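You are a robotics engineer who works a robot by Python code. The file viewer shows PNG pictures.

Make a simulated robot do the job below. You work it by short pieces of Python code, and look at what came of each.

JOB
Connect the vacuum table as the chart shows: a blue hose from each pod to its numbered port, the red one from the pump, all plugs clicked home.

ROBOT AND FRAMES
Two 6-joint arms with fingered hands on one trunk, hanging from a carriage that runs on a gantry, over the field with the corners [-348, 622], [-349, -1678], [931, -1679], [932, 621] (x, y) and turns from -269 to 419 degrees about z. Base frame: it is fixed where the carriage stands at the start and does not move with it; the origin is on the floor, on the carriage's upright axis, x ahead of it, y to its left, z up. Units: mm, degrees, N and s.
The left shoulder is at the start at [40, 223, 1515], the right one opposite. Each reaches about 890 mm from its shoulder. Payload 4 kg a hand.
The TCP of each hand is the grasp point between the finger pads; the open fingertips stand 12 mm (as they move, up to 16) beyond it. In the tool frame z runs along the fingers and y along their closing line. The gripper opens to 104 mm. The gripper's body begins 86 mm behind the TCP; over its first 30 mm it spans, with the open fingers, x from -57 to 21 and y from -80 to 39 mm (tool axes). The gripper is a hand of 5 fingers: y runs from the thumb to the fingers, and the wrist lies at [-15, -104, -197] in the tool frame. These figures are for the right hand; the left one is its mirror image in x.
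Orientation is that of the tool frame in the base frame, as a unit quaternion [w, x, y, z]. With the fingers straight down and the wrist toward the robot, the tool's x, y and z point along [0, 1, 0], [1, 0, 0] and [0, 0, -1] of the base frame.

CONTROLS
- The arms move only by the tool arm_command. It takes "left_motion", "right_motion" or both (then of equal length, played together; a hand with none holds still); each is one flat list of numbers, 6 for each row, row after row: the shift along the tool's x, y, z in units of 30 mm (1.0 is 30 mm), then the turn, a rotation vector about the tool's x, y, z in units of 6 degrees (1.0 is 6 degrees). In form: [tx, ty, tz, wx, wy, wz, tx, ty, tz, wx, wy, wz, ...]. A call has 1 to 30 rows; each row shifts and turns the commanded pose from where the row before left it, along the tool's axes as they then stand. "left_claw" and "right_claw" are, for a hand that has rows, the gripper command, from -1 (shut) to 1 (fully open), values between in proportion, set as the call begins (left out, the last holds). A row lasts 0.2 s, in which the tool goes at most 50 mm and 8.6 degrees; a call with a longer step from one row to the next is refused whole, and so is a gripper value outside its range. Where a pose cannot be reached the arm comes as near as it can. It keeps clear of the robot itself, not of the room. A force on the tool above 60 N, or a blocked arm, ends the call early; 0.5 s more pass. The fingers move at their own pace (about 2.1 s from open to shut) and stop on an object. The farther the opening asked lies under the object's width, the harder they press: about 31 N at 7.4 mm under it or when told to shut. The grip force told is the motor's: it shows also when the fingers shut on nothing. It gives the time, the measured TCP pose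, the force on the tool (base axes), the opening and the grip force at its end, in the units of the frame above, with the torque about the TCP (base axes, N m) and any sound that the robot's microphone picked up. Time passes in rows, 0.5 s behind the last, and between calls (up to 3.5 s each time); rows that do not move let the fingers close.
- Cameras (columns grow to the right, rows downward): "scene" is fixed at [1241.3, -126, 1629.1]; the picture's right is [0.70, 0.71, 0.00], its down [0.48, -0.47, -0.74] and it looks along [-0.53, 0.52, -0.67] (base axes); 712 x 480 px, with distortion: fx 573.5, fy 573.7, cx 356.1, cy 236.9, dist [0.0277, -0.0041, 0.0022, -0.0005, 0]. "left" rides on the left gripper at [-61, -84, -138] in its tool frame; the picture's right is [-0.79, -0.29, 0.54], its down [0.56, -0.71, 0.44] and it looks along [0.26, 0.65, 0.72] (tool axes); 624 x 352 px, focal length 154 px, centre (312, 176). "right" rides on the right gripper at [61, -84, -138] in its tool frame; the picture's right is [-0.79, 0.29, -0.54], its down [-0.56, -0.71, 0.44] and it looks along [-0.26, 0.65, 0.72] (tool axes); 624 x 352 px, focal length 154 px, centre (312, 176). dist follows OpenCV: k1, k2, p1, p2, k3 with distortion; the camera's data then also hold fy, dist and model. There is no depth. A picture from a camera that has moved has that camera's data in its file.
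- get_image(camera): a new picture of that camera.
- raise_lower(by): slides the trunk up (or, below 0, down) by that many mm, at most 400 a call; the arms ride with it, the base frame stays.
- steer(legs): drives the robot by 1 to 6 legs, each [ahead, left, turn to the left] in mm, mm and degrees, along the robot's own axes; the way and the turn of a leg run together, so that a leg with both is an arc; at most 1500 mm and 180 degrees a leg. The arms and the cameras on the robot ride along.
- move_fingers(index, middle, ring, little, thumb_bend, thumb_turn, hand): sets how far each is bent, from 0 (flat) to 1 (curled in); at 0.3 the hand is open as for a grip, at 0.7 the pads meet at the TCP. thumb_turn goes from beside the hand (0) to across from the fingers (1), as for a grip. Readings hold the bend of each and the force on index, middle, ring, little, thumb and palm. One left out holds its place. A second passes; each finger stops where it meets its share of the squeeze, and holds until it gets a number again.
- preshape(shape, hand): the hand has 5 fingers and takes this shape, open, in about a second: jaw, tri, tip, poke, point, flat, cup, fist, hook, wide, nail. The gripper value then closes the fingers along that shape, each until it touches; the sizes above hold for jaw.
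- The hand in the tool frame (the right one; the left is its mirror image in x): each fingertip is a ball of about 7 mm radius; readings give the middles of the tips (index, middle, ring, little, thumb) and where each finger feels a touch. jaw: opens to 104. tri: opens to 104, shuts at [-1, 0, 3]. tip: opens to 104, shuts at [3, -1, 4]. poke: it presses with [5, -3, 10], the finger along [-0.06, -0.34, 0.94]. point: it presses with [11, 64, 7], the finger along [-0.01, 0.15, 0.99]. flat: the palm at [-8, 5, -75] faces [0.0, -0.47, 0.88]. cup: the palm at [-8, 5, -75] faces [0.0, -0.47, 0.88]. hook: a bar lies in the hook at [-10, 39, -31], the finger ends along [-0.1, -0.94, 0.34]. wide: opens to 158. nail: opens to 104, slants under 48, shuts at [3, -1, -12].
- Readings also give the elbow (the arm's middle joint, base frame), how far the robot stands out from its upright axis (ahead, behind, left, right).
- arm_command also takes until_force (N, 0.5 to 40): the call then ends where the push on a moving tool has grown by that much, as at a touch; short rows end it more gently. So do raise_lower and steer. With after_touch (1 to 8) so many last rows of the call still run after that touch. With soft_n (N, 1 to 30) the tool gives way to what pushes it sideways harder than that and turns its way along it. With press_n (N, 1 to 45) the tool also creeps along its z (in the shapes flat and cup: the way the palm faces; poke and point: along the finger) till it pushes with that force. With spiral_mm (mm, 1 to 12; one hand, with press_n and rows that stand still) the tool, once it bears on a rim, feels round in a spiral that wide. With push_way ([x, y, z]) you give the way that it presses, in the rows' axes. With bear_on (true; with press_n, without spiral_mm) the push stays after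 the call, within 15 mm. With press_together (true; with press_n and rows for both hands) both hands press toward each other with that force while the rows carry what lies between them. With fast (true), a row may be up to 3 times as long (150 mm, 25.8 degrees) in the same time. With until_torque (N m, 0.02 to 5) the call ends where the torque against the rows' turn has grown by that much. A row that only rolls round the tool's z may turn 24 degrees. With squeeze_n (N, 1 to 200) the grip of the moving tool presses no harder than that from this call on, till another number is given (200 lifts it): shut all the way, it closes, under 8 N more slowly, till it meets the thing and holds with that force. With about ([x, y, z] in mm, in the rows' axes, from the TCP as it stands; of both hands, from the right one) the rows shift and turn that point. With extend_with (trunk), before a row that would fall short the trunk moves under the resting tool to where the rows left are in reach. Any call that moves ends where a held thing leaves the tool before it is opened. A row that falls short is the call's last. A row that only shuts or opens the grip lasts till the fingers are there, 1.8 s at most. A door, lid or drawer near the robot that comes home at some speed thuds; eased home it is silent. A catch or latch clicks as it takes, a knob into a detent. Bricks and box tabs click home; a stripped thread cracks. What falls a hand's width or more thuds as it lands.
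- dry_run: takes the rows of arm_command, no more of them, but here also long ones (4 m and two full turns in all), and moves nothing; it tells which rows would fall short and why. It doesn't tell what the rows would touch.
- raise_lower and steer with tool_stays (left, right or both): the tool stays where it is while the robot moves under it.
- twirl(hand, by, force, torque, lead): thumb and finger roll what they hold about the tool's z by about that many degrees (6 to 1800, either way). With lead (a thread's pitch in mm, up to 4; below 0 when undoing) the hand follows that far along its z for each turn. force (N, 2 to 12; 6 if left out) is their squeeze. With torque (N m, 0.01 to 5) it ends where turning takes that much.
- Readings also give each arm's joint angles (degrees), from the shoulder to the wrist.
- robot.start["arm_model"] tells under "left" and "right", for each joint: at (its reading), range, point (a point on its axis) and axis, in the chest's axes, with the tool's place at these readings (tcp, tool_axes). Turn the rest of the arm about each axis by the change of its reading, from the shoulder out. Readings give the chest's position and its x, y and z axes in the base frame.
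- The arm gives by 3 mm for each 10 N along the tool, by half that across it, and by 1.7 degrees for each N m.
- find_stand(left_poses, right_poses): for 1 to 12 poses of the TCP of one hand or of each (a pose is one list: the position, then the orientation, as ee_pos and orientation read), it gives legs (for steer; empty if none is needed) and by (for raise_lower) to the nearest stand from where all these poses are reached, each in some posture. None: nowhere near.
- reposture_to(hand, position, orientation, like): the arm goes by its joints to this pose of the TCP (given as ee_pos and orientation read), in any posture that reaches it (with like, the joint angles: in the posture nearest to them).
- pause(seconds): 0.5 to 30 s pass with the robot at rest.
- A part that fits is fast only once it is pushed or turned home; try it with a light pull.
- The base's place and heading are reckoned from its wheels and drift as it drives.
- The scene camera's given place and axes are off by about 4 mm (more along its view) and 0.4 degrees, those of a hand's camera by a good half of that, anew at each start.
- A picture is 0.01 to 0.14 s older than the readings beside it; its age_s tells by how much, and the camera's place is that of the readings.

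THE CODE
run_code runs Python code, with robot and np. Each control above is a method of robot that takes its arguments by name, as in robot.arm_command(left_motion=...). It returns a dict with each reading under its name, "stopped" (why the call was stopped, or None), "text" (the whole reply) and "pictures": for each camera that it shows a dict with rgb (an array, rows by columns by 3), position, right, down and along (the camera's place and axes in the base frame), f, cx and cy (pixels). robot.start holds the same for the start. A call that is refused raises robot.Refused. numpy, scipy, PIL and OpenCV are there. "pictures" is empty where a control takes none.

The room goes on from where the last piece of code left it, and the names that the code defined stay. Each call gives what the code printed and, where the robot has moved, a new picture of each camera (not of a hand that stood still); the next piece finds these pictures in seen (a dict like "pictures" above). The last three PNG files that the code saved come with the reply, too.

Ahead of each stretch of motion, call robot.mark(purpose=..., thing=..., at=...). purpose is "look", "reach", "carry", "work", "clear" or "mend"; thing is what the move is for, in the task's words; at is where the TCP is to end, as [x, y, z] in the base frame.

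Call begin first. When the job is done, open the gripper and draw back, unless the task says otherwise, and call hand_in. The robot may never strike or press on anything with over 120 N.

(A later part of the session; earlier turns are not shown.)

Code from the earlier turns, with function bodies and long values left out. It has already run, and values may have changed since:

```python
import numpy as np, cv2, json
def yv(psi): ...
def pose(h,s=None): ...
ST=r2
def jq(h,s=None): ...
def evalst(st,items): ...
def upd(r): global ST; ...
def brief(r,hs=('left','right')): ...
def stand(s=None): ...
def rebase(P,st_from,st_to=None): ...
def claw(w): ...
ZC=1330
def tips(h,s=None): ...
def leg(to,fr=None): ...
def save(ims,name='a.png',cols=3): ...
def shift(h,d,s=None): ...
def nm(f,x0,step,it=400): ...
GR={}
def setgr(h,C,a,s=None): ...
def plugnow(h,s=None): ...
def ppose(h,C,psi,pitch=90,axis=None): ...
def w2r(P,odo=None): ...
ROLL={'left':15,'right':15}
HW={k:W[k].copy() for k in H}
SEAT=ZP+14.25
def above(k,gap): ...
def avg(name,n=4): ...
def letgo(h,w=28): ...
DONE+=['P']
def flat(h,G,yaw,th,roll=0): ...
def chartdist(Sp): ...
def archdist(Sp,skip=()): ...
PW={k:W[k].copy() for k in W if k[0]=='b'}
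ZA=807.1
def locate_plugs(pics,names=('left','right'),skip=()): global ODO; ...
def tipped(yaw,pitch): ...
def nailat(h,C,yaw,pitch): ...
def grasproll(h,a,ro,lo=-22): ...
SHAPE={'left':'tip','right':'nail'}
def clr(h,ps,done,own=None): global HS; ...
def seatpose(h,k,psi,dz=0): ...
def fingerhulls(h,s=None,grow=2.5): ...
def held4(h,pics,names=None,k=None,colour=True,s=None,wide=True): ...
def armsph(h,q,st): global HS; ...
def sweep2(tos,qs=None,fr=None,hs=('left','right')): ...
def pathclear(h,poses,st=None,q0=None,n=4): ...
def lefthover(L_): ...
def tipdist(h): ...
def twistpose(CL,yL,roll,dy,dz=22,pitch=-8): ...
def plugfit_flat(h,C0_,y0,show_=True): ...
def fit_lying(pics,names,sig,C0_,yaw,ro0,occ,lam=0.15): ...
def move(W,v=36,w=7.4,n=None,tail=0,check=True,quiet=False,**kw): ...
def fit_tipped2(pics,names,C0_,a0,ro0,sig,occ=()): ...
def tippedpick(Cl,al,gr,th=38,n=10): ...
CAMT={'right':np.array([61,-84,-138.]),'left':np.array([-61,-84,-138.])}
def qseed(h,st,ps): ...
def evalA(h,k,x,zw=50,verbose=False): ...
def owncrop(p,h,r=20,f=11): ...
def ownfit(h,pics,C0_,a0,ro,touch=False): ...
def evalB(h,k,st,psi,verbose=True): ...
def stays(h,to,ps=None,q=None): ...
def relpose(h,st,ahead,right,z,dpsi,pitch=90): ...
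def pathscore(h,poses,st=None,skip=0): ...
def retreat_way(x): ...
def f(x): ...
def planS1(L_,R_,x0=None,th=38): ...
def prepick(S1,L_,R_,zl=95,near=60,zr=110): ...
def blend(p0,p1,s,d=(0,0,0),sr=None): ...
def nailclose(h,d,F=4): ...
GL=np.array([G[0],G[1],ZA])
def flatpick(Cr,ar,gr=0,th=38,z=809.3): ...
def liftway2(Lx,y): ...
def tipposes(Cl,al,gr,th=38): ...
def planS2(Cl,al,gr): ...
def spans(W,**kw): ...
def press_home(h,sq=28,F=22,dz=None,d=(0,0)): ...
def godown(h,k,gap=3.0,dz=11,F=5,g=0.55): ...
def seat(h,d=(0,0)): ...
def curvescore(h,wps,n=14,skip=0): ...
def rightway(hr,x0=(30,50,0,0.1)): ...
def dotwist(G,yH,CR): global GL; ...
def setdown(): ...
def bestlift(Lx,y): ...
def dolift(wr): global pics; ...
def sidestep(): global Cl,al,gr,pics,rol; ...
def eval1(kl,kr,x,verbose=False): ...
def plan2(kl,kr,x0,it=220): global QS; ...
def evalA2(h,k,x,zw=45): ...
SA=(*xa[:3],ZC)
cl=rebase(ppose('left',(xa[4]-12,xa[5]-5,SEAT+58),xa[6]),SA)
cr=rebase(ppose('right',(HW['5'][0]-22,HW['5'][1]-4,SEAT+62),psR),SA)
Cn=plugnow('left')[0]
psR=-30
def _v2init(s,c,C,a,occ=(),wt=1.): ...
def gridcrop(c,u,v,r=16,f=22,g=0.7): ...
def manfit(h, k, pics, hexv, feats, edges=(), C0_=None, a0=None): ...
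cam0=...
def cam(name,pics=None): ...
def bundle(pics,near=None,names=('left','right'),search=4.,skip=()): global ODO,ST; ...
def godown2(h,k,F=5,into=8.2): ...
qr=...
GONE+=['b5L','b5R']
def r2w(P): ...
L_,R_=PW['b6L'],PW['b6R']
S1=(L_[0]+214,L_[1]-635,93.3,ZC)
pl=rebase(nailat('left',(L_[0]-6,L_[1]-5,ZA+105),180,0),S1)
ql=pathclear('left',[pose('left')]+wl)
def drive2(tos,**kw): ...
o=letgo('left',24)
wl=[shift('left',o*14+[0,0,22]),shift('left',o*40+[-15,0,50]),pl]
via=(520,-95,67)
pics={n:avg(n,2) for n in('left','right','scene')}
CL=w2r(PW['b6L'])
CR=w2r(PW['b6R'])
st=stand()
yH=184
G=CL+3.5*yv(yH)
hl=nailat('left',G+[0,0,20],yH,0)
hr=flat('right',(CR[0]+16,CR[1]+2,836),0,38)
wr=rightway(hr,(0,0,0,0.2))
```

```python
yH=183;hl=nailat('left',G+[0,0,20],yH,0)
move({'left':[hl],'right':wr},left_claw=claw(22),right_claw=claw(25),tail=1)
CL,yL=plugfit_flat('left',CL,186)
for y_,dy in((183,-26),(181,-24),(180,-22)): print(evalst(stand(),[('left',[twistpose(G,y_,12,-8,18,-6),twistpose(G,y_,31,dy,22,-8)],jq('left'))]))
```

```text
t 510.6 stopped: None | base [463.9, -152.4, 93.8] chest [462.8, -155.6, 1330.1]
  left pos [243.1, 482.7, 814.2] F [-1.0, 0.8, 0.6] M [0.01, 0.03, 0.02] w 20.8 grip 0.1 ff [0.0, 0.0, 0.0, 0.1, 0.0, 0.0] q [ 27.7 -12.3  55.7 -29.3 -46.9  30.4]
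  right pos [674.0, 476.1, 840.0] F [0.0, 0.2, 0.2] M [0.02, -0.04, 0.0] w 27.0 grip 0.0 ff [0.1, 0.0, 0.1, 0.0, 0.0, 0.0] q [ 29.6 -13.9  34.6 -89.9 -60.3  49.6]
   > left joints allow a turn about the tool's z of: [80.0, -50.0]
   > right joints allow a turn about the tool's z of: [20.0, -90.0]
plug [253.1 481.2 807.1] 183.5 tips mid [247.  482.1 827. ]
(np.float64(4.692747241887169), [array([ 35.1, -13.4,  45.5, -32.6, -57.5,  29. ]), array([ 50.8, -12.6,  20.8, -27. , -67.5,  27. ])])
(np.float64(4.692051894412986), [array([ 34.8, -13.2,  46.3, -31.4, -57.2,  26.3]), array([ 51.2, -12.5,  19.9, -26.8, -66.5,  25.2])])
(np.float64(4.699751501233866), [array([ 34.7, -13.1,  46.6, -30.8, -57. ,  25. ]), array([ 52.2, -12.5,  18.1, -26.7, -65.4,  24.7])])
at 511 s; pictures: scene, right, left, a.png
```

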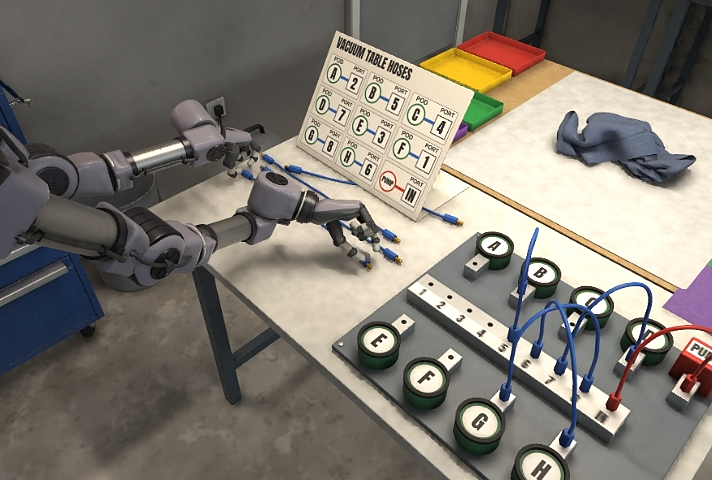

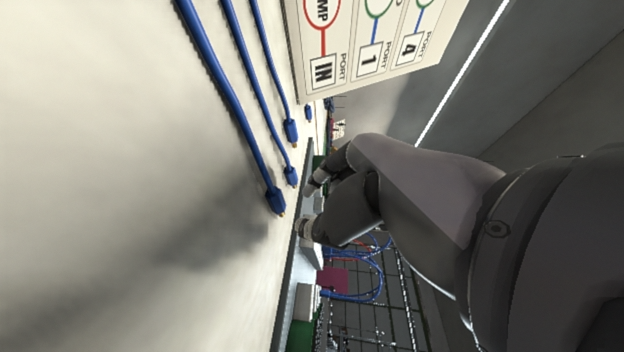

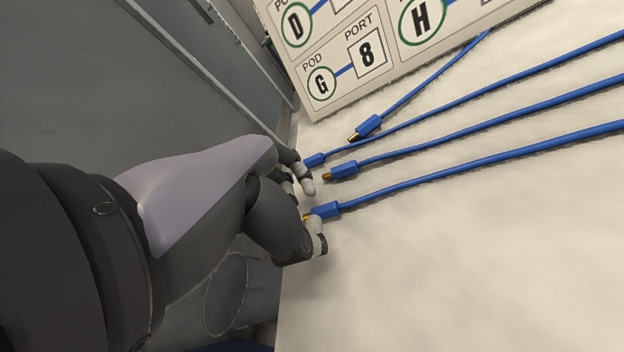

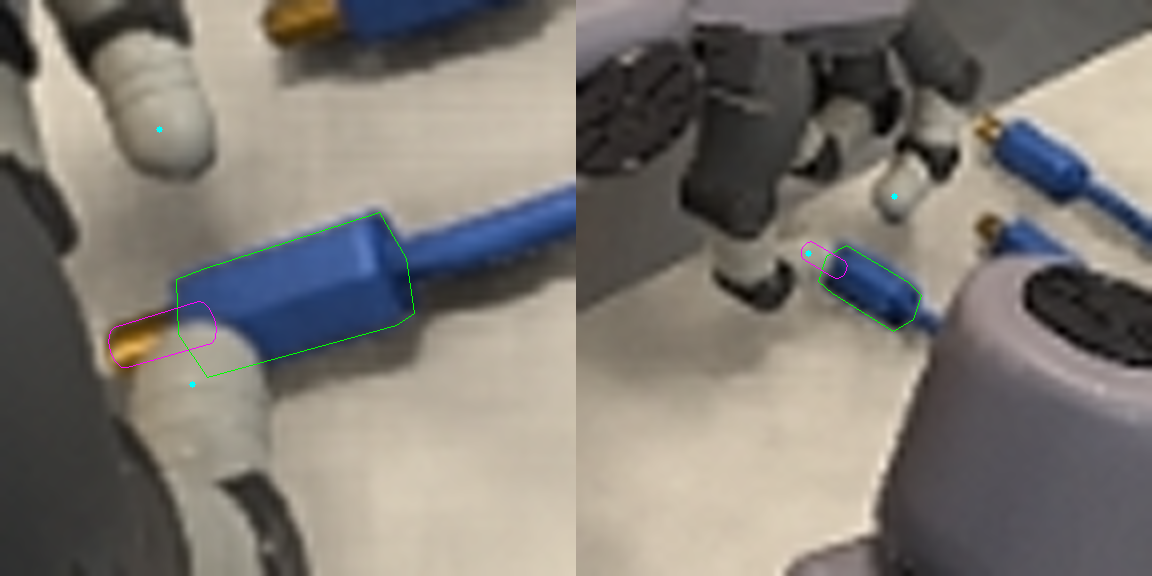

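```python
def dotwist(G,yH,CR,dy=-20,y0=3):
    global GL
    GL=np.array([G[0],G[1],ZA])
    robot.mark(purpose='work',thing='blue hose, left plug: roll the hose',at=[float(GL[0]),float(GL[1]+dy),ZA+22])
    wl=[nailat('left',GL+[0,0,9],yH,-2),twistpose(GL,yH,12,dy*0.4,18,-6),twistpose(GL,yH,31,dy,22,-8)]
    move({'left':wl},v=14,w=4.5,tail=1);print('dist %.1f'%tipdist('left'))
    pics={n:avg(n,3) for n in('right','scene','left')}
    Cr,ar,ror,ims=fit_lying(pics,['right','scene'],[0.3,1.0],CR+[-3,2,0],y0,28,fingerhulls('right'))
    print('grasp roll',grasproll('right',ar,ror))
    save(ims+[owncrop(pics,'left',r=30,f=8)]);return Cr,ar,ror
G=CL+3.5*yv(yL);d=G-tips('left')[[0,4]].mean(0)
nailclose('left',d)
yH=182
if 26<tipdist('left')<30 and min(ST['left_finger forces'][0],ST['left_finger forces'][4])>2.5: Cr,ar,ror=dotwist(G,yH,CR,-24,-2)
```

```text
F [-0.3, -2.0, 4.5] [[247.7, 499.6, 807.7], [254.0, 463.5, 807.5]] [0.1, 0.0, 0.0, 0.1, 4.7, 0.0] 511.8
t 513.6 stopped: None | base [463.9, -152.4, 93.8] chest [462.9, -155.5, 1330.0]
  left pos [246.6, 482.4, 794.7] F [0.5, -1.5, 3.2] M [-0.04, -0.04, 0.0] w 12.9 grip 5.3 ff [4.1, 0.1, 0.0, 0.0, 6.8, 0.0] q [ 28.3 -12.   50.6 -31.1 -43.1  33.5]
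   > left_touch: [[-7.1, 7.6, -12.5], -, -, -, [-1.6, -13.0, -10.0]]
   > left joints allow a turn about the tool's z of: [80.0, -50.0]
left tips [ -6.8  10.8 -11.8] [  0.1 -15.7 -14.1] bend [0.74, 0.99, 1.0, 1.0, 0.5, 1.0] ff [4.1, 0.1, 0.0, 0.0, 6.8, 0.0] w 12.9 grip 5.3 ['left_touch: [[-7.1, 7.6, -12.5], -, -, -, [-1.6, -13.0, -10.0]]']
span 21.5 idx n [ 1.3 -3.   0.5] thumb n [ 0.7  3.3 -3.9] pts [250.9 491.1 807.7] [252.3 470.  804. ]
[[249.6 494.1 807.2]
 [251.6 466.7 807.9]] dist 27.5
t 516.0 stopped: None | base [463.9, -152.4, 93.8] chest [462.9, -155.8, 1330.0]
  left pos [244.2, 450.1, 816.9] F [0.0, 0.5, 0.1] M [0.02, -0.01, 0.0] w 12.1 grip 4.9 ff [3.5, 0.0, 0.0, 0.0, 3.4, 0.1] q [ 50.4 -12.6  21.  -27.3 -67.1  26.4]
   > left_touch: [[-5.6, 6.8, -11.0], -, -, -, [-2.1, -10.3, -11.7]]
   > left joints allow a turn about the tool's z of: [30.0, -10.0]
dist 27.7
fit C [654.3 479.6 808.7] axis [99. 12. -5.] roll 33 offs [-0.  -0.1  0.3  0.2] score 217 | alts [(155, [-1.2, -0.8, 0.3]), (134, [-1.9, -3.6, 1.1]), (137, [0.0, -3.2, 0.7]), (122, [-2.8, -3.6, 1.5])]
grasp roll 3.275735454691116
at 516 s; pictures: scene, left, a.png
```

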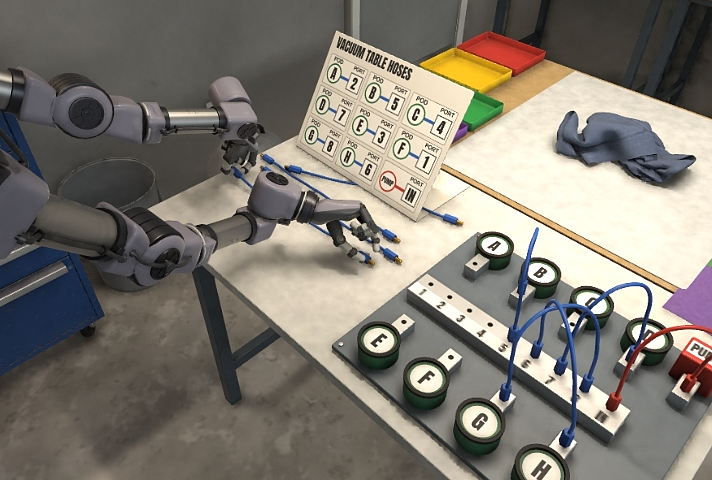

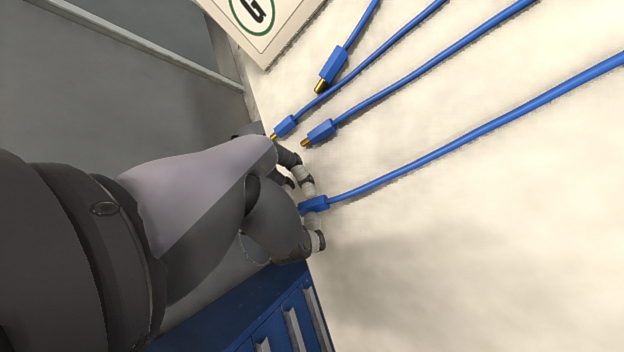

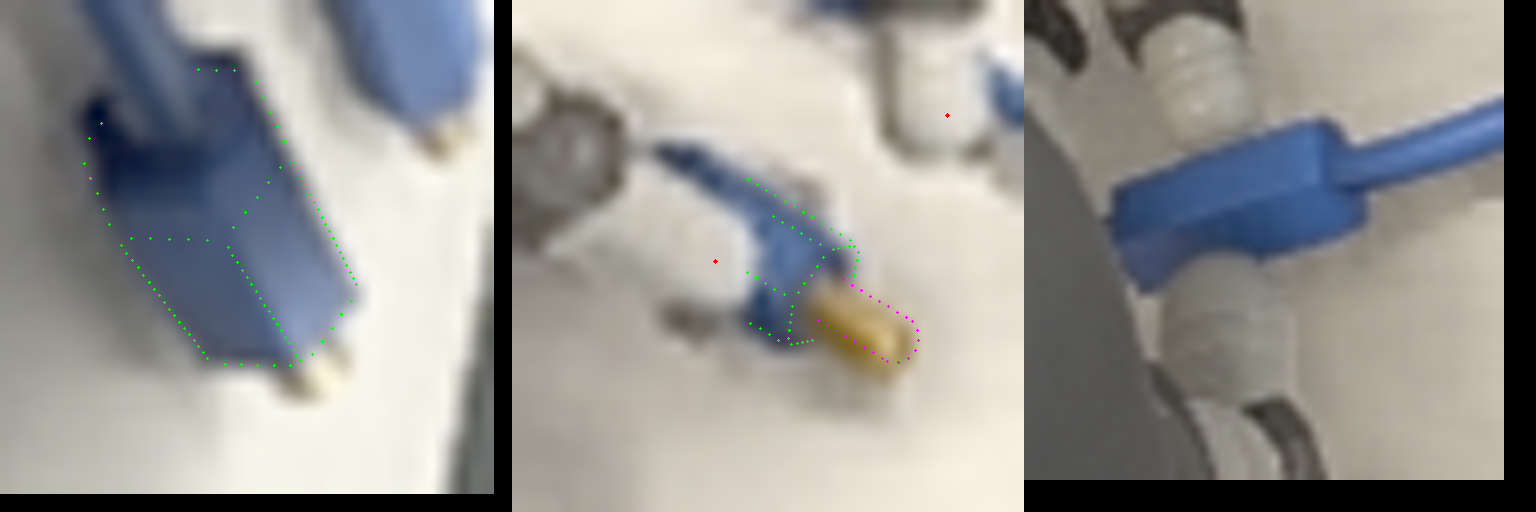

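```python
pics={n:avg(n,4) for n in('right','scene')};res=[]
for d,y0 in(((-1,-1,0),2),((-2.5,-1,0),0),((-1.5,0,0),4)):
    res.append(fit_lying(pics,['right','scene'],[0.3,1.0],np.array([Cr[0],Cr[1],ZA])+d,y0,30,fingerhulls('right')))
save(sum([r[3] for r in res],[]),cols=2)
```

```text
fit C [653.4 480.2 808. ] axis [100.  -1.  -0.] roll 34 offs [ 0.1 -0.   0.   0.2] score 256 | alts [(238, [-0.1, 0.0, 0.2]), (170, [0.1, -0.8, 0.2]), (214, [0.2, -0.7, -0.4]), (232, [-0.1, 0.2, 0.1])]
fit C [653.5 480.3 807.9] axis [100.  -1.   0.] roll 34 offs [ 0.1  0.  -0.1  0.2] score 256 | alts [(229, [-1.7, -0.4, 0.4]), (196, [-0.9, -1.0, -0.0]), (211, [-0.8, -0.8, 0.1]), (233, [-0.1, 0.2, -0.0])]
fit C [653.2 480.1 808. ] axis [100.  -1.  -0.] roll 34 offs [ 0.1 -0.   0.1  0.2] score 256 | alts [(268, [-0.0, 0.1, 0.1]), (227, [0.2, 0.2, 0.3]), (242, [-0.1, 0.2, -0.7]), (244, [0.6, 0.4, 0.0])]
at 516 s; pictures: a.png
```

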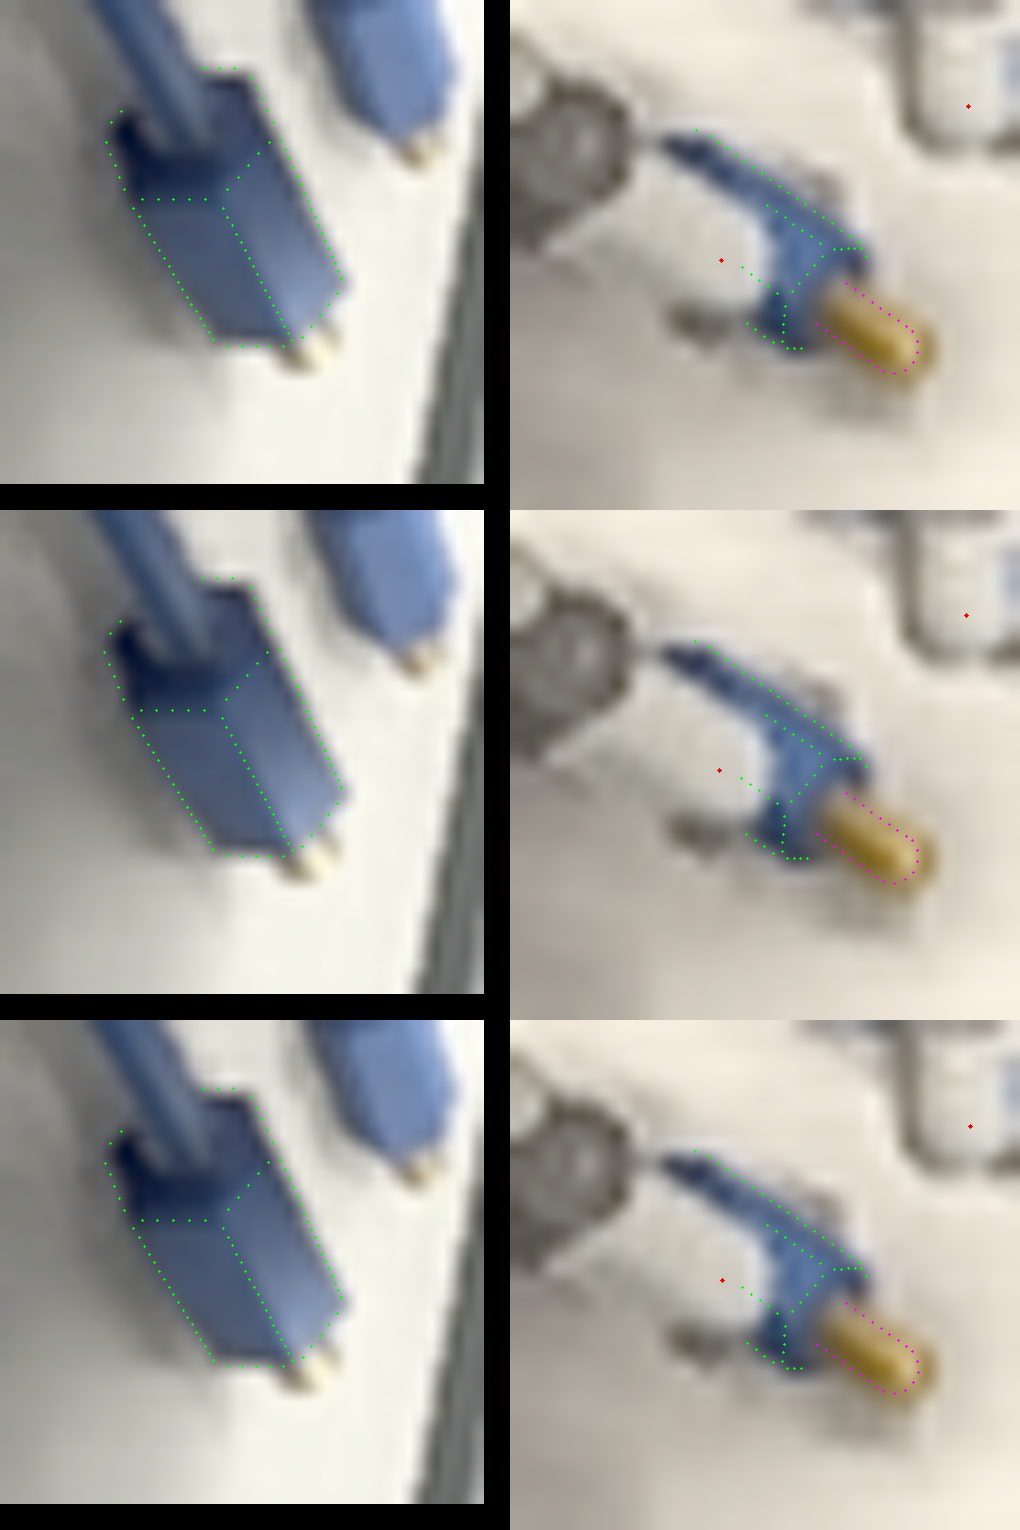

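```python
Cr,ar,ror=res[0][:3];print(evalst(stand(),[('right',[flat('right',(Cr[0]-3.5,Cr[1],809.5),2,38)],jq('right'))]))
flatpick(Cr,yv(2),z=809.8)
pics={n:avg(n,2) for n in('right','scene')};ROLL['right']=ror
C,a,ims=held4('right',pics,['right','scene']);save(ims)
```

```text
(np.float64(4.125814820912337), [array([ 35.7, -14.2,  18.3, -95.3, -60.1,  60.9])])
 path right margin 2.0 arches [279, 284, 289, 295, 300, 301, 303, 304, 305] fixed [11, 8, 6, 3, 0, -2, -5, -8, -11] chart 119
err [-0.1  1.7 -2.2] [[649.8, 498.3, 811.8], [648.8, 458.7, 811.9]] 27.0 [-0.8, 0.9, -0.1]
t 519.0 stopped: None | base [463.9, -152.4, 93.8] chest [462.9, -155.6, 1330.0]
  right pos [647.8, 480.5, 815.4] F [0.5, 0.1, -1.0] M [0.01, 0.02, -0.01] w 13.3 grip 15.3 ff [12.9, 0.1, 0.0, 0.0, 12.8, 0.0] q [ 36.4 -14.3  17.2 -95.4 -60.5  61.2]
   > left_touch: [[-6.3, 7.2, -10.9], -, -, -, [-2.0, -9.8, -12.9]]
   > right_touch: [[5.1, 6.0, 2.9], -, -, -, [-1.3, -8.3, 2.3]]
   > right joints allow a turn about the tool's z of: [0.0, -80.0]
right tips [ 6.3 10.4  2.6] [ -2.6 -12.8   2.6] bend [0.69, 0.95, 0.97, 0.98, 0.65, 1.0] ff [12.9, 0.1, 0.0, 0.0, 12.8, 0.0] w 13.3 grip 15.3 ['right_touch: [[5.1, 6.0, 2.9], -, -, -, [-1.3, -8.3, 2.3]]']
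span 15.7 idx n [ 0.5 -4.5  0. ] thumb n [-0.6  4.7 -0.1] pts [647.6 487.4 810.7] [649.6 472.2 813.6]
[-1.2  0.5  0.7] dist 24.8
C [655.1 480.3 811.5] axis [98. 17. -2.] roll 38 bend [-1.6 -2.4] offs [ 0.1  0.1 -0.1  0.6] score 130
fit C [655.3 480.4 809.8] axis [99. 14.  2.] roll 39 offs [ 0.  -0.1  0.1  0.2] score 190 | alts [(188, [-0.0, 0.0, -0.0]), (182, [0.9, 2.2, 0.3]), (164, [0.6, -0.3, -0.4]), (178, [0.4, 2.7, -1.7])]
  tool C [-0.3 -0.3  9.4] axis [-59.  24.  77.] back 6.7 off [-0.1  0.3  2.5] tilt 91.1
at 519 s; pictures: scene, right, a.png
```

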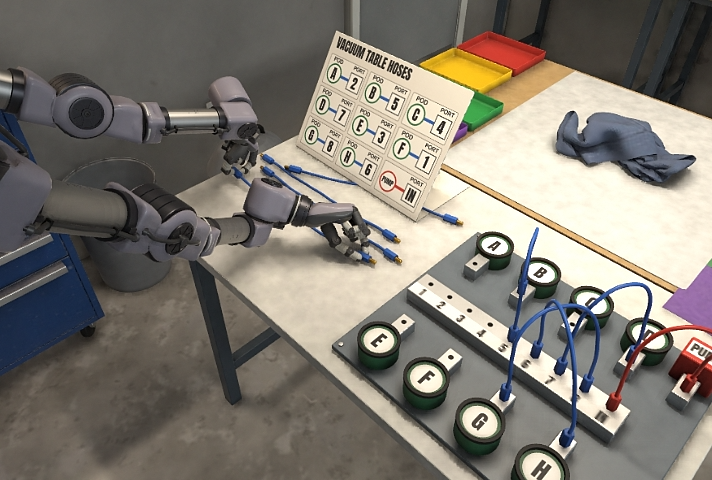

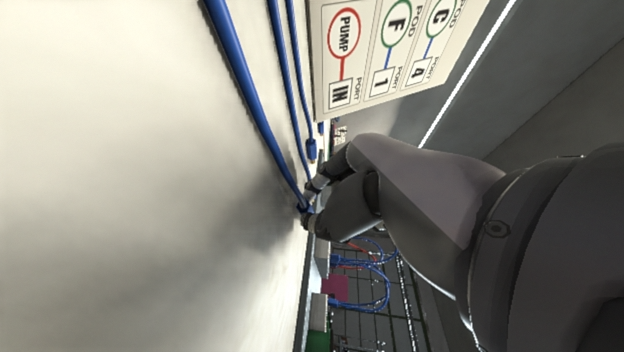

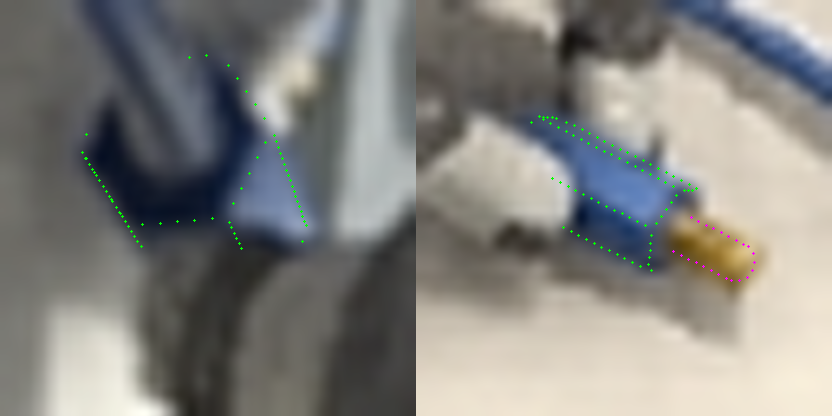

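```python
setgr('right',C+[-1,0,0.8],a)
def setdown(dy=-12):
    robot.mark(purpose='clear',thing='blue hose, left plug',at=[float(x) for x in lefthover(CL)[0]])
    move({'left':[twistpose(GL,yH,16,dy-3,14,-5),twistpose(GL,yH,4,dy,3.5,-1)]},v=14,w=5.5);letgo('left',22)
setdown(-14);wr=bestlift(CL[0],C[1]-6)
dolift(wr)
Cl,al,rol,ims=fit_tipped2(pics,['left','right'],CL+[10,-15,7],tipped(182,25),20,[0.3,0.6],fingerhulls('left'))
save(ims);gr=grasproll('left',al,rol);print(evalst(stand(),[('left',tipposes(Cl,al,gr),jq('left'))]))
```

```text
t 521.1 stopped: None | base [463.9, -152.4, 93.8] chest [462.9, -155.6, 1330.1]
  left pos [245.7, 467.2, 798.3] F [-0.6, -0.3, -0.2] M [0.02, 0.03, -0.03] w 11.6 grip 4.9 ff [4.2, 0.0, 0.0, 0.0, 4.4, 0.1] q [ 27.8 -12.4  54.2 -28.4 -49.5  28.2]
   > left_touch: [[-5.4, 6.8, -9.7], -, -, -, [-1.8, -10.1, -12.3]]
   > right_touch: [[4.9, 6.1, 3.0], -, -, -, [-0.1, -8.0, 2.0]]
   > left joints allow a turn about the tool's z of: [80.0, -50.0]
open 21.7 522.5
(np.float64(1.338125560548118), 4, 88, 94)
 path left margin 1.9 arches [620, 620, 620, 620, 619, 623, 627, 632, 638] fixed [-12, -5, 2, 9, 17, 35, 54, 73, 92] chart 129
t 525.8 stopped: None | base [463.9, -152.4, 93.8] chest [462.7, -155.8, 1330.0]
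  right pos [605.1, 477.6, 930.7] F [0.6, 0.3, 0.0] M [-0.03, 0.01, -0.02] w 11.5 grip 17.7 ff [15.6, 0.1, 0.1, 0.1, 15.6, 0.1] q [ 33.7  -4.2  77.6   8.6 -85.8  11.5]
  left pos [244.8, 504.4, 903.0] F [-0.2, -0.7, -0.6] M [0.02, 0.02, -0.02] w 21.7 grip 0.0 ff [0.0, 0.1, 0.0, 0.0, 0.1, 0.0] q [ 34.4 -11.2  65.6 -14.8 -64.4  15.7]
   > right_touch: [[5.6, 6.3, 3.0], -, -, -, [2.3, -8.1, 1.7]]
   > left joints allow a turn about the tool's z of: [80.0, -70.0]
   > right joints allow a turn about the tool's z of: [90.0, -70.0]
dist 23.5
C [266.2 470.9 813.8] axis [-91.  -4. -41.] roll 10 bend [ 2.6 -1.8] offs [-0.1 -0.1  0.2 -0.3] score 498
fit C [265.5 471.3 813.3] axis [-93.  -5. -37.] roll 8 offs [-0.1  0.1  0.2 -0.1] score 482 | alts [(473, [-0.0, 0.0, 0.0]), (446, [0.4, -0.3, 0.1]), (452, [0.0, -0.0, -0.3]), (472, [0.2, -0.2, 0.7])]
pitch 22 yaw -177 grasp roll 22
(np.float64(3.533469386391303), [array([ 44.2, -18.6,  32.6, -43.8, -65.4,  16.3]), array([ 48. , -18.1,  15.5, -53.7, -57. ,  27.1])])
at 527 s; pictures: scene, right, left, a.png
```

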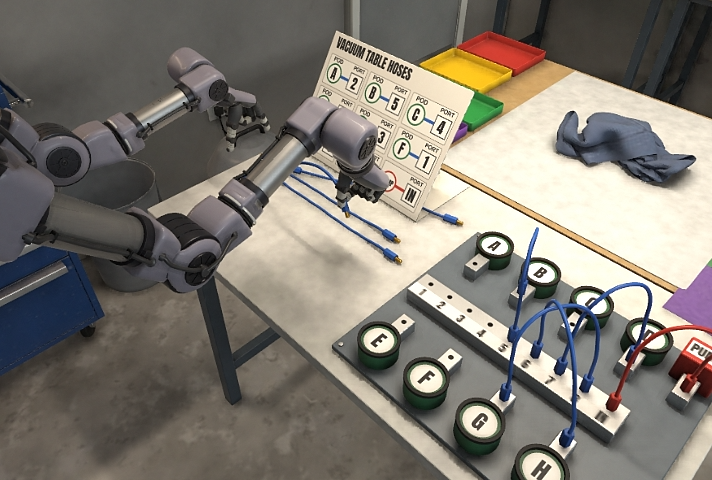

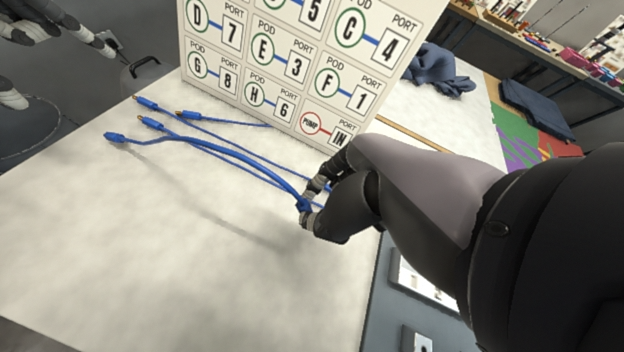

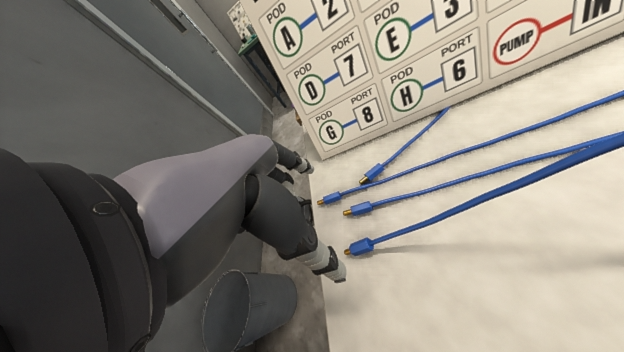

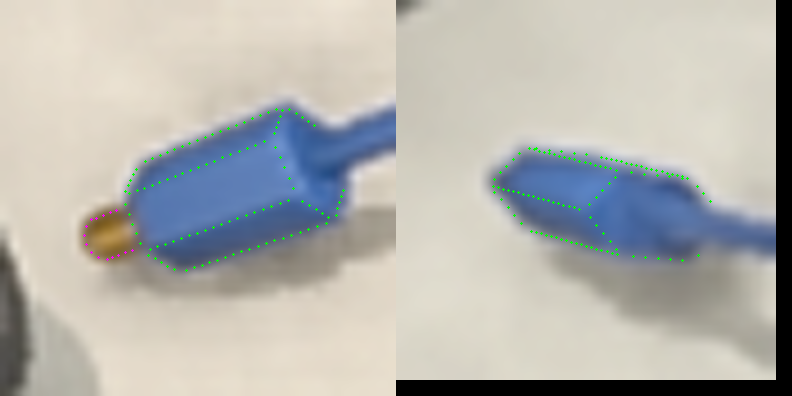

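```python
for g in(16,18,19.5):
    tp=tipposes(Cl,al,g);print(g,curvescore('left',tp)[:4],np.round(evalst(stand(),[('left',tp,jq('left'))])[1][-1]))
```

```text
16 (np.float64(-0.15903037414657462), np.float64(532.1688448054838), np.float64(-13.223323074896825), np.float64(120.23650127570767)) [ 41. -19.  26. -58. -57.  30.]
18 (np.float64(0.5459344850973089), np.float64(530.9733402905479), np.float64(-13.378120239950476), np.float64(119.50239208034182)) [ 43. -19.  23. -57. -57.  29.]
19.5 (np.float64(1.0329066655001675), np.float64(530.1432680235574), np.float64(-13.39004989009129), np.float64(119.02225936981091)) [ 44. -18.  22. -56. -57.  28.]
at 527 s; pictures: none, as the robot has not moved
```

```python
old=dict(GR);GR['left']=(np.array([-0.4,-0.5,7.0]),np.array([.59,.12,.80]));GR['right']=(np.array([1.5,0,7.5]),np.array([-.66,.16,.73]))
x0=np.array([435,0,63,-28,790,600,58.]);st=(*x0[:3],ZC);QS={'right':qseed('right',st,seatpose('right','4',x0[3])),'left':qseed('left',st,ppose('left',(x0[4],x0[5],SEAT+45),x0[6]))}
r=nm(lambda x:evalA2('right','4',x),x0,[25,25,5,8,25,25,10],330);xa=r.x;print(r.fun);evalA('right','4',xa,45,True)
def evalC(h,k,x,verbose=False):
    st=(x[0],x[1],x[2],ZC);p0=seatpose(h,k,x[3]);p1=seatpose(h,k,x[3],60);m,q=evalst(st,[(h,[p0,p1],QS[h])]);A0=armsph(h,q[0],st);A1=armsph(h,q[1],st)
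    ar=min(archdist(A0),archdist(A1));cl=clr(h,p0,DONE,k);ch=chartdist(A0)
    if verbose: print(np.round(x),'marg %.1f clear %.0f arches %.0f chart %.0f'%(m,cl,ar,ch),np.round(q[0]))
    return -min(m,7)+0.7*max(0,6-cl)+0.3*max(0,30-ar)+0.2*max(0,50-ch)+0.2*(max(0,x[0]-925)+max(0,x[1]-100))
for x0 in([700,70,45,15],[760,80,50,10],[680,60,52,35]):
    st=(*x0[:3],ZC);QS={'left':np.array([42,-8,45,31,-60,0.])}
    r=nm(lambda x:evalC('left','C',x),x0,[30,20,6,8],150);print('%.1f'%r.fun,end=' ');evalC('left','C',r.x,True)
GR.update(old)
```

```text
-3.832034289046522
[452. -77.  65. -32. 780. 578.  73.] marg 5.9 5.9 clear 9 arches 18 144 chart 94 fixedw 64 gap 45 view cam 7 scene -7 span 190 twist -87 camdist 311 [ 44.1 -12.5  22.3 -62.1 -55.3 154.3] [ 57.7 -16.6  19.7  13.2 -37.6  25.2]
-7.0 [722.  85.  42.   9.] marg 7.9 clear 11 arches 32 chart 239 [ 40.   5.  52.  48. -83. -24.]
-7.0 [760.  80.  50.  10.] marg 7.3 clear 11 arches 31 chart 248 [ 43.  -0.  46.  44. -84. -28.]
-7.0 [728.  93.  47.  10.] marg 7.9 clear 11 arches 31 chart 246 [ 42.  -0.  48.  44. -82. -25.]
at 527 s; pictures: none, as the robot has not moved
```

```python
gr=19.5;robot.mark(purpose='reach',thing='blue hose, left plug',at=[float(x) for x in tipposes(Cl,al,gr)[1][0]])
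tippedpick(Cl,al,gr);ROLL['left']=rol
xa=np.array([440,-35,64,-30,785,595,65.]);evalA('right','4',xa,45,True)
SA=(*xa[:3],ZC);psR=xa[3]
cl=rebase(ppose('left',(xa[4],xa[5],SEAT+55),xa[6]),SA);cr=rebase(ppose('right',(HW['4'][0]-22,HW['4'][1]-6,SEAT+62),psR),SA)
Cn=plugnow('left')[0];print(cl[0],cr[0],Cn,pose('right')[0])
wl=[shift('left',[3,0,12]),ppose('left',(Cn[0]+52,Cn[1]+14,860),90,52),ppose('left',(Cn[0]+130,Cn[1]+45,900),90,78),cl]
wr=[blend(pose('right'),cr,0.5,(-10,0,0),0.45),cr]
print(curvescore('left',wl),curvescore('right',wr));spans({'left':wl,'right':wr})
ql=pathclear('left',[pose('left')]+wl);qr=pathclear('right',[pose('right')]+wr)
sweep2(SA,{'left':ql,'right':qr})
```

```text
err [-1.  -1.4 -2.9] [[271.9, 491.9, 812.6], [270.7, 455.1, 824.7]] 24.2 [0.2, -0.3, 0.0]
t 531.2 stopped: None | base [463.9, -152.4, 93.8] chest [462.9, -155.6, 1330.1]
  left pos [267.4, 471.5, 820.8] F [-0.7, 0.2, 0.2] M [-0.02, 0.02, 0.01] w 12.9 grip 14.0 ff [11.4, 0.0, 0.0, 0.1, 11.5, 0.0] q [ 43.7 -18.5  22.8 -55.2 -57.7  26.9]
   > left_touch: [[-5.0, 7.3, 3.4], -, -, -, [0.3, -6.9, 2.9]]
   > right_touch: [[4.6, 6.7, 3.2], -, -, -, [0.2, -7.3, 2.6]]
   > left joints allow a turn about the tool's z of: [40.0, -10.0]
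left tips [-6.4 10.5  2.6] [  2.1 -11.9   2.1] bend [0.68, 0.96, 0.98, 0.99, 0.66, 1.0] ff [11.4, 0.0, 0.0, 0.1, 11.5, 0.0] w 12.9 grip 14.0 ['left_touch: [[-5.0, 7.3, 3.4], -, -, -, [0.3, -6.9, 2.9]]']
span 15.2 idx n [-1.2 -3.3  0.7] thumb n [ 0.6  4.7 -2.6] pts [269.1 477.8 813.9] [266.5 464.1 820. ]
[-1.2 -1.6  0.2] dist 24.0
Traceback (most recent call last):
  File "code297", line 3, in <module>
    xa=np.array([440,-35,64,-30,785,595,65.]);evalA('right','4',xa,45,True)
                                              ~~~~~^^^^^^^^^^^^^^^^^^^^^^^^
  File "code180", line 22, in evalA
    m,q=evalst(st,[(h,[p0,p1],QS[h])]);mw,qw=evalst(st,[(o,[pw],QS[o])])
                              ~~^^^
KeyError: 'right'
at 531 s; pictures: scene, left, a.png
```

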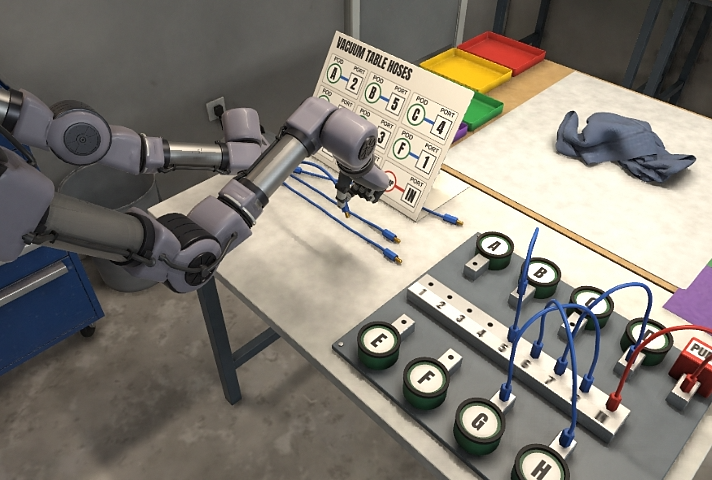

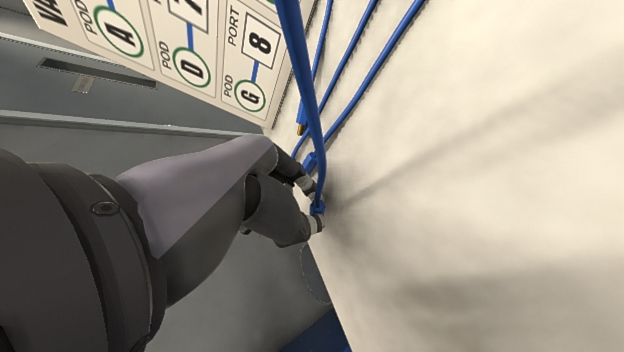

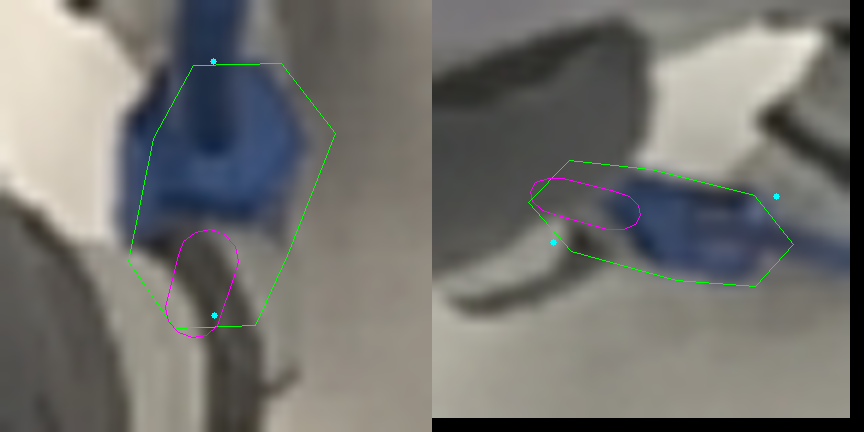

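```python
QS={'right':np.array([31,-10,54,-42,-63,125.]),'left':np.array([53,-17,30,19,-48,15.])}
xa=np.array([440,-35,64,-30,785,595,65.]);evalA('right','4',xa,45,True)
SA=(*xa[:3],ZC);psR=xa[3]
cl=rebase(ppose('left',(xa[4],xa[5],SEAT+55),xa[6]),SA);cr=rebase(ppose('right',(HW['4'][0]-22,HW['4'][1]-6,SEAT+62),psR),SA)
Cn=plugnow('left')[0];print(cl[0],cr[0],Cn,pose('right')[0])
wl=[shift('left',[3,0,12]),ppose('left',(Cn[0]+52,Cn[1]+14,860),90,52),ppose('left',(Cn[0]+130,Cn[1]+45,900),90,78),cl]
wr=[blend(pose('right'),cr,0.5,(-10,0,0),0.45),cr]
print(curvescore('left',wl),curvescore('right',wr));spans({'left':wl,'right':wr})
ql=pathclear('left',[pose('left')]+wl);qr=pathclear('right',[pose('right')]+wr)
sweep2(SA,{'left':ql,'right':qr})
```

```text
[440. -35.  64. -30. 785. 595.  65.] marg 4.9 6.4 clear 8 arches 14 137 chart 77 fixedw 55 gap 77 view cam 11 scene -3 span 194 twist -83 camdist 318 [ 35.4 -11.6  44.4 -46.9 -60.  132.4] [ 57.5 -15.9  21.3  20.3 -42.2  16.1]
[445.8 563.  914.5] [630.2 536.8 922.6] [264.3 469.7 814.5] [605.4 477.7 930.6]
(np.float64(-0.5330903674428917), np.float64(481.4435802942928), np.float64(4.616981542948224), np.float64(93.37529265035644), array([ 1.3,  0.2, -0.4, -0.5, -0.5, -0.5,  0.2,  1.1,  2.1,  3.2,  4.5,  5.4,  6.2,  6.3])) (np.float64(0.8768893392892068), np.float64(262.4659826761878), np.float64(95.24638270220214), np.float64(139.53310195397353), array([10.6, 10.8,  9.6,  8.2,  6.8,  5.5,  4.2,  3. ,  2.1,  1.5,  1.1,  0.9,  0.9,  1.3]))
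span,pitchL,pitchR,gap [(356, 21, 70, 174), (337, 28, 72, 171), (322, 37, 74, 185), (306, 46, 76, 180), (286, 55, 79, 174), (260, 65, 81, 166), (233, 74, 84, 155), (206, 82, 87, 132), (179, 90, 89, 110)]
 path left margin -0.5 arches [532, 531, 529, 528, 527, 532, 542, 554, 569, 568, 566, 559, 539, 524, 509, 495, 481] fixed [-13, -10, -7, -4, -1, 8, 17, 27, 37, 48, 58, 68, 79, 82, 84, 86, 89] chart 93
 path right margin 1.0 arches [275, 272, 272, 275, 279, 280, 272, 265, 262] fixed [100, 100, 100, 99, 99, 98, 97, 96, 95] chart 140
 sweep left chart 54 arches [481, 455, 429, 403, 377, 351, 324, 297, 271, 244] min 137 fixed 64
 sweep right chart 140 arches [262, 240, 219, 199, 180, 162, 146, 132, 119, 102] min 34 fixed 56
at 531 s; pictures: none, as the robot has not moved
```

```python
def leftway(cl,Cn):
    mk=lambda x:[shift('left',[2,x[6],10]),blend(pose('left'),ppose('left',(Cn[0]+x[0],Cn[1]+x[1],858),x[2],x[3]),1.0,(0,0,0),np.clip(x[7],0.4,1)),ppose('left',(Cn[0]+120,Cn[1]+x[4],898),x[5],80),cl]
    x0=np.array([42,22,88,54,55,88,3,0.8])
    def f(x):
        m,ar,fx,ch,ms=curvescore('left',mk(x),14);return -min(m,2.0)+0.1*max(0,80-ch)+0.15*np.sum(((x-x0)/[15,15,8,8,15,8,4,0.3])**2)
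    o=nm(f,x0,[10,10,5,5,10,5,2,0.15],110);print(np.round(o.x,1),curvescore('left',mk(o.x)));return mk(o.x)
wl=leftway(cl,Cn);spans({'left':wl,'right':wr})
```

```text
[41.7 24.4 88.3 54.8 55.9 88.5  3.4  0.8] (np.float64(2.0203386061113697), np.float64(481.43954982584535), np.float64(3.945623356082365), np.float64(93.37136542122416), array([2.6, 2.2, 2. , 2. , 2.2, 3. , 4.2, 5.2, 6.3, 7.3, 8.5, 8.3, 7.3, 6.3]))
span,pitchL,pitchR,gap [(356, 21, 70, 174), (338, 29, 72, 175), (323, 38, 74, 188), (307, 47, 76, 182), (287, 57, 79, 177), (265, 66, 81, 175), (241, 76, 84, 175), (214, 83, 87, 147), (179, 90, 89, 110)]
at 531 s; pictures: none, as the robot has not moved
```

```python
robot.mark(purpose='carry',thing='blue hose to port 4 and pod C',at=[float(x) for x in ppose('right',above('4',9),psR)[0]])
move({'left':wl,'right':wr},v=30,w=6.5,left_claw=-1,right_claw=-1,squeeze_n=22);print('dist %.1f %.1f'%(tipdist('left'),tipdist('right')))
sweep2(SA)
def handcams(pics):
    # put each hand camera where the hand's own pose reading says it is
    for n in('left','right'):
        if n in pics:
            pics[n].pop('ref',None);c=cam0(n,pics);P,R=pose(n);c['position']=c['position']+(P+R@CAMT[n]-np.array(pics[n]['position']));pics[n]['ref']=c
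pics={n:avg(n,3) for n in('left','right','scene')};handcams(pics)
def held5(h,pics,names,k=None,sig=None,**kw):
    return held4(h,pics,names,k,**kw)
CRh,aRh,i2=held4('right',pics,['right','left'])
C2,a2,im2=ownfit('left',pics,*plugnow('left'),ROLL['left'])
save(i2+[im2],cols=3)
```

```text
t 535.3 stopped: None | base [463.9, -152.4, 93.8] chest [462.9, -155.6, 1330.0]
  left pos [445.8, 562.2, 915.8] F [-0.5, -0.2, 0.4] M [-0.03, 0.03, 0.0] w 10.9 grip 22.5 ff [20.8, 0.1, 0.0, 0.1, 20.8, 0.0] q [ 54.5 -16.2  28.8  17.9 -46.8  18.2]
  right pos [629.8, 536.5, 922.2] F [-0.6, 0.0, -0.1] M [0.03, -0.01, 0.01] w 11.2 grip 22.1 ff [19.9, 0.0, 0.0, 0.0, 19.9, 0.0] q [ 31.9 -15.5  60.8 -47.  -69.8 123.2]
   > left_touch: [[-4.7, 7.1, 3.1], -, -, -, [-1.3, -6.5, 3.6]]
   > right_touch: [[4.3, 4.9, 3.2], -, -, -, [1.2, -7.6, 1.8]]
   > left joints allow a turn about the tool's z of: [10.0, -20.0]
   > right joints allow a turn about the tool's z of: [60.0, -10.0]
dist 22.9 22.8
 sweep left chart 54 arches [482, 456, 430, 404, 378, 352, 325, 298, 272, 245] min 138 fixed 64
 sweep right chart 140 arches [263, 241, 220, 200, 180, 163, 147, 133, 120, 103] min 35 fixed 56
C [626.7 541.7 918.4] axis [  -5.   -3. -100.] roll 44 bend [ 0.4 -3.4] offs [-0.3  0.   0.6  1. ] score 290
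fit C [626.2 541.5 917.8] axis [-18.  -9. -98.] roll 15 offs [-0.2  0.2  0.5  0.4] score 366 | alts [(300, [0.3, 0.7, 0.7]), (350, [0.1, 0.2, 0.0]), (315, [0.2, 0.4, 0.4]), (274, [-0.3, 0.9, 1.3])]
  tool C [ 0.9 -2.4  7.1] axis [-68.   6.  74.] back 4.6 off [ 1.4 -1.9 -0.1] tilt 11.5 
fit C [449.6 562.4 910.6] axis [  -6.   -3. -100.] roll 24 offs [-0. -0.] score 66 | alts [(61, [2.7, -0.0, 0.2]), (63, [0.7, 0.1, -0.1])]
own: tool C [0.1 0.6 6.4] axis [65. 11. 75.] tip [448.  561.6 881.9]
at 535 s; pictures: scene, right, left, a.png
```

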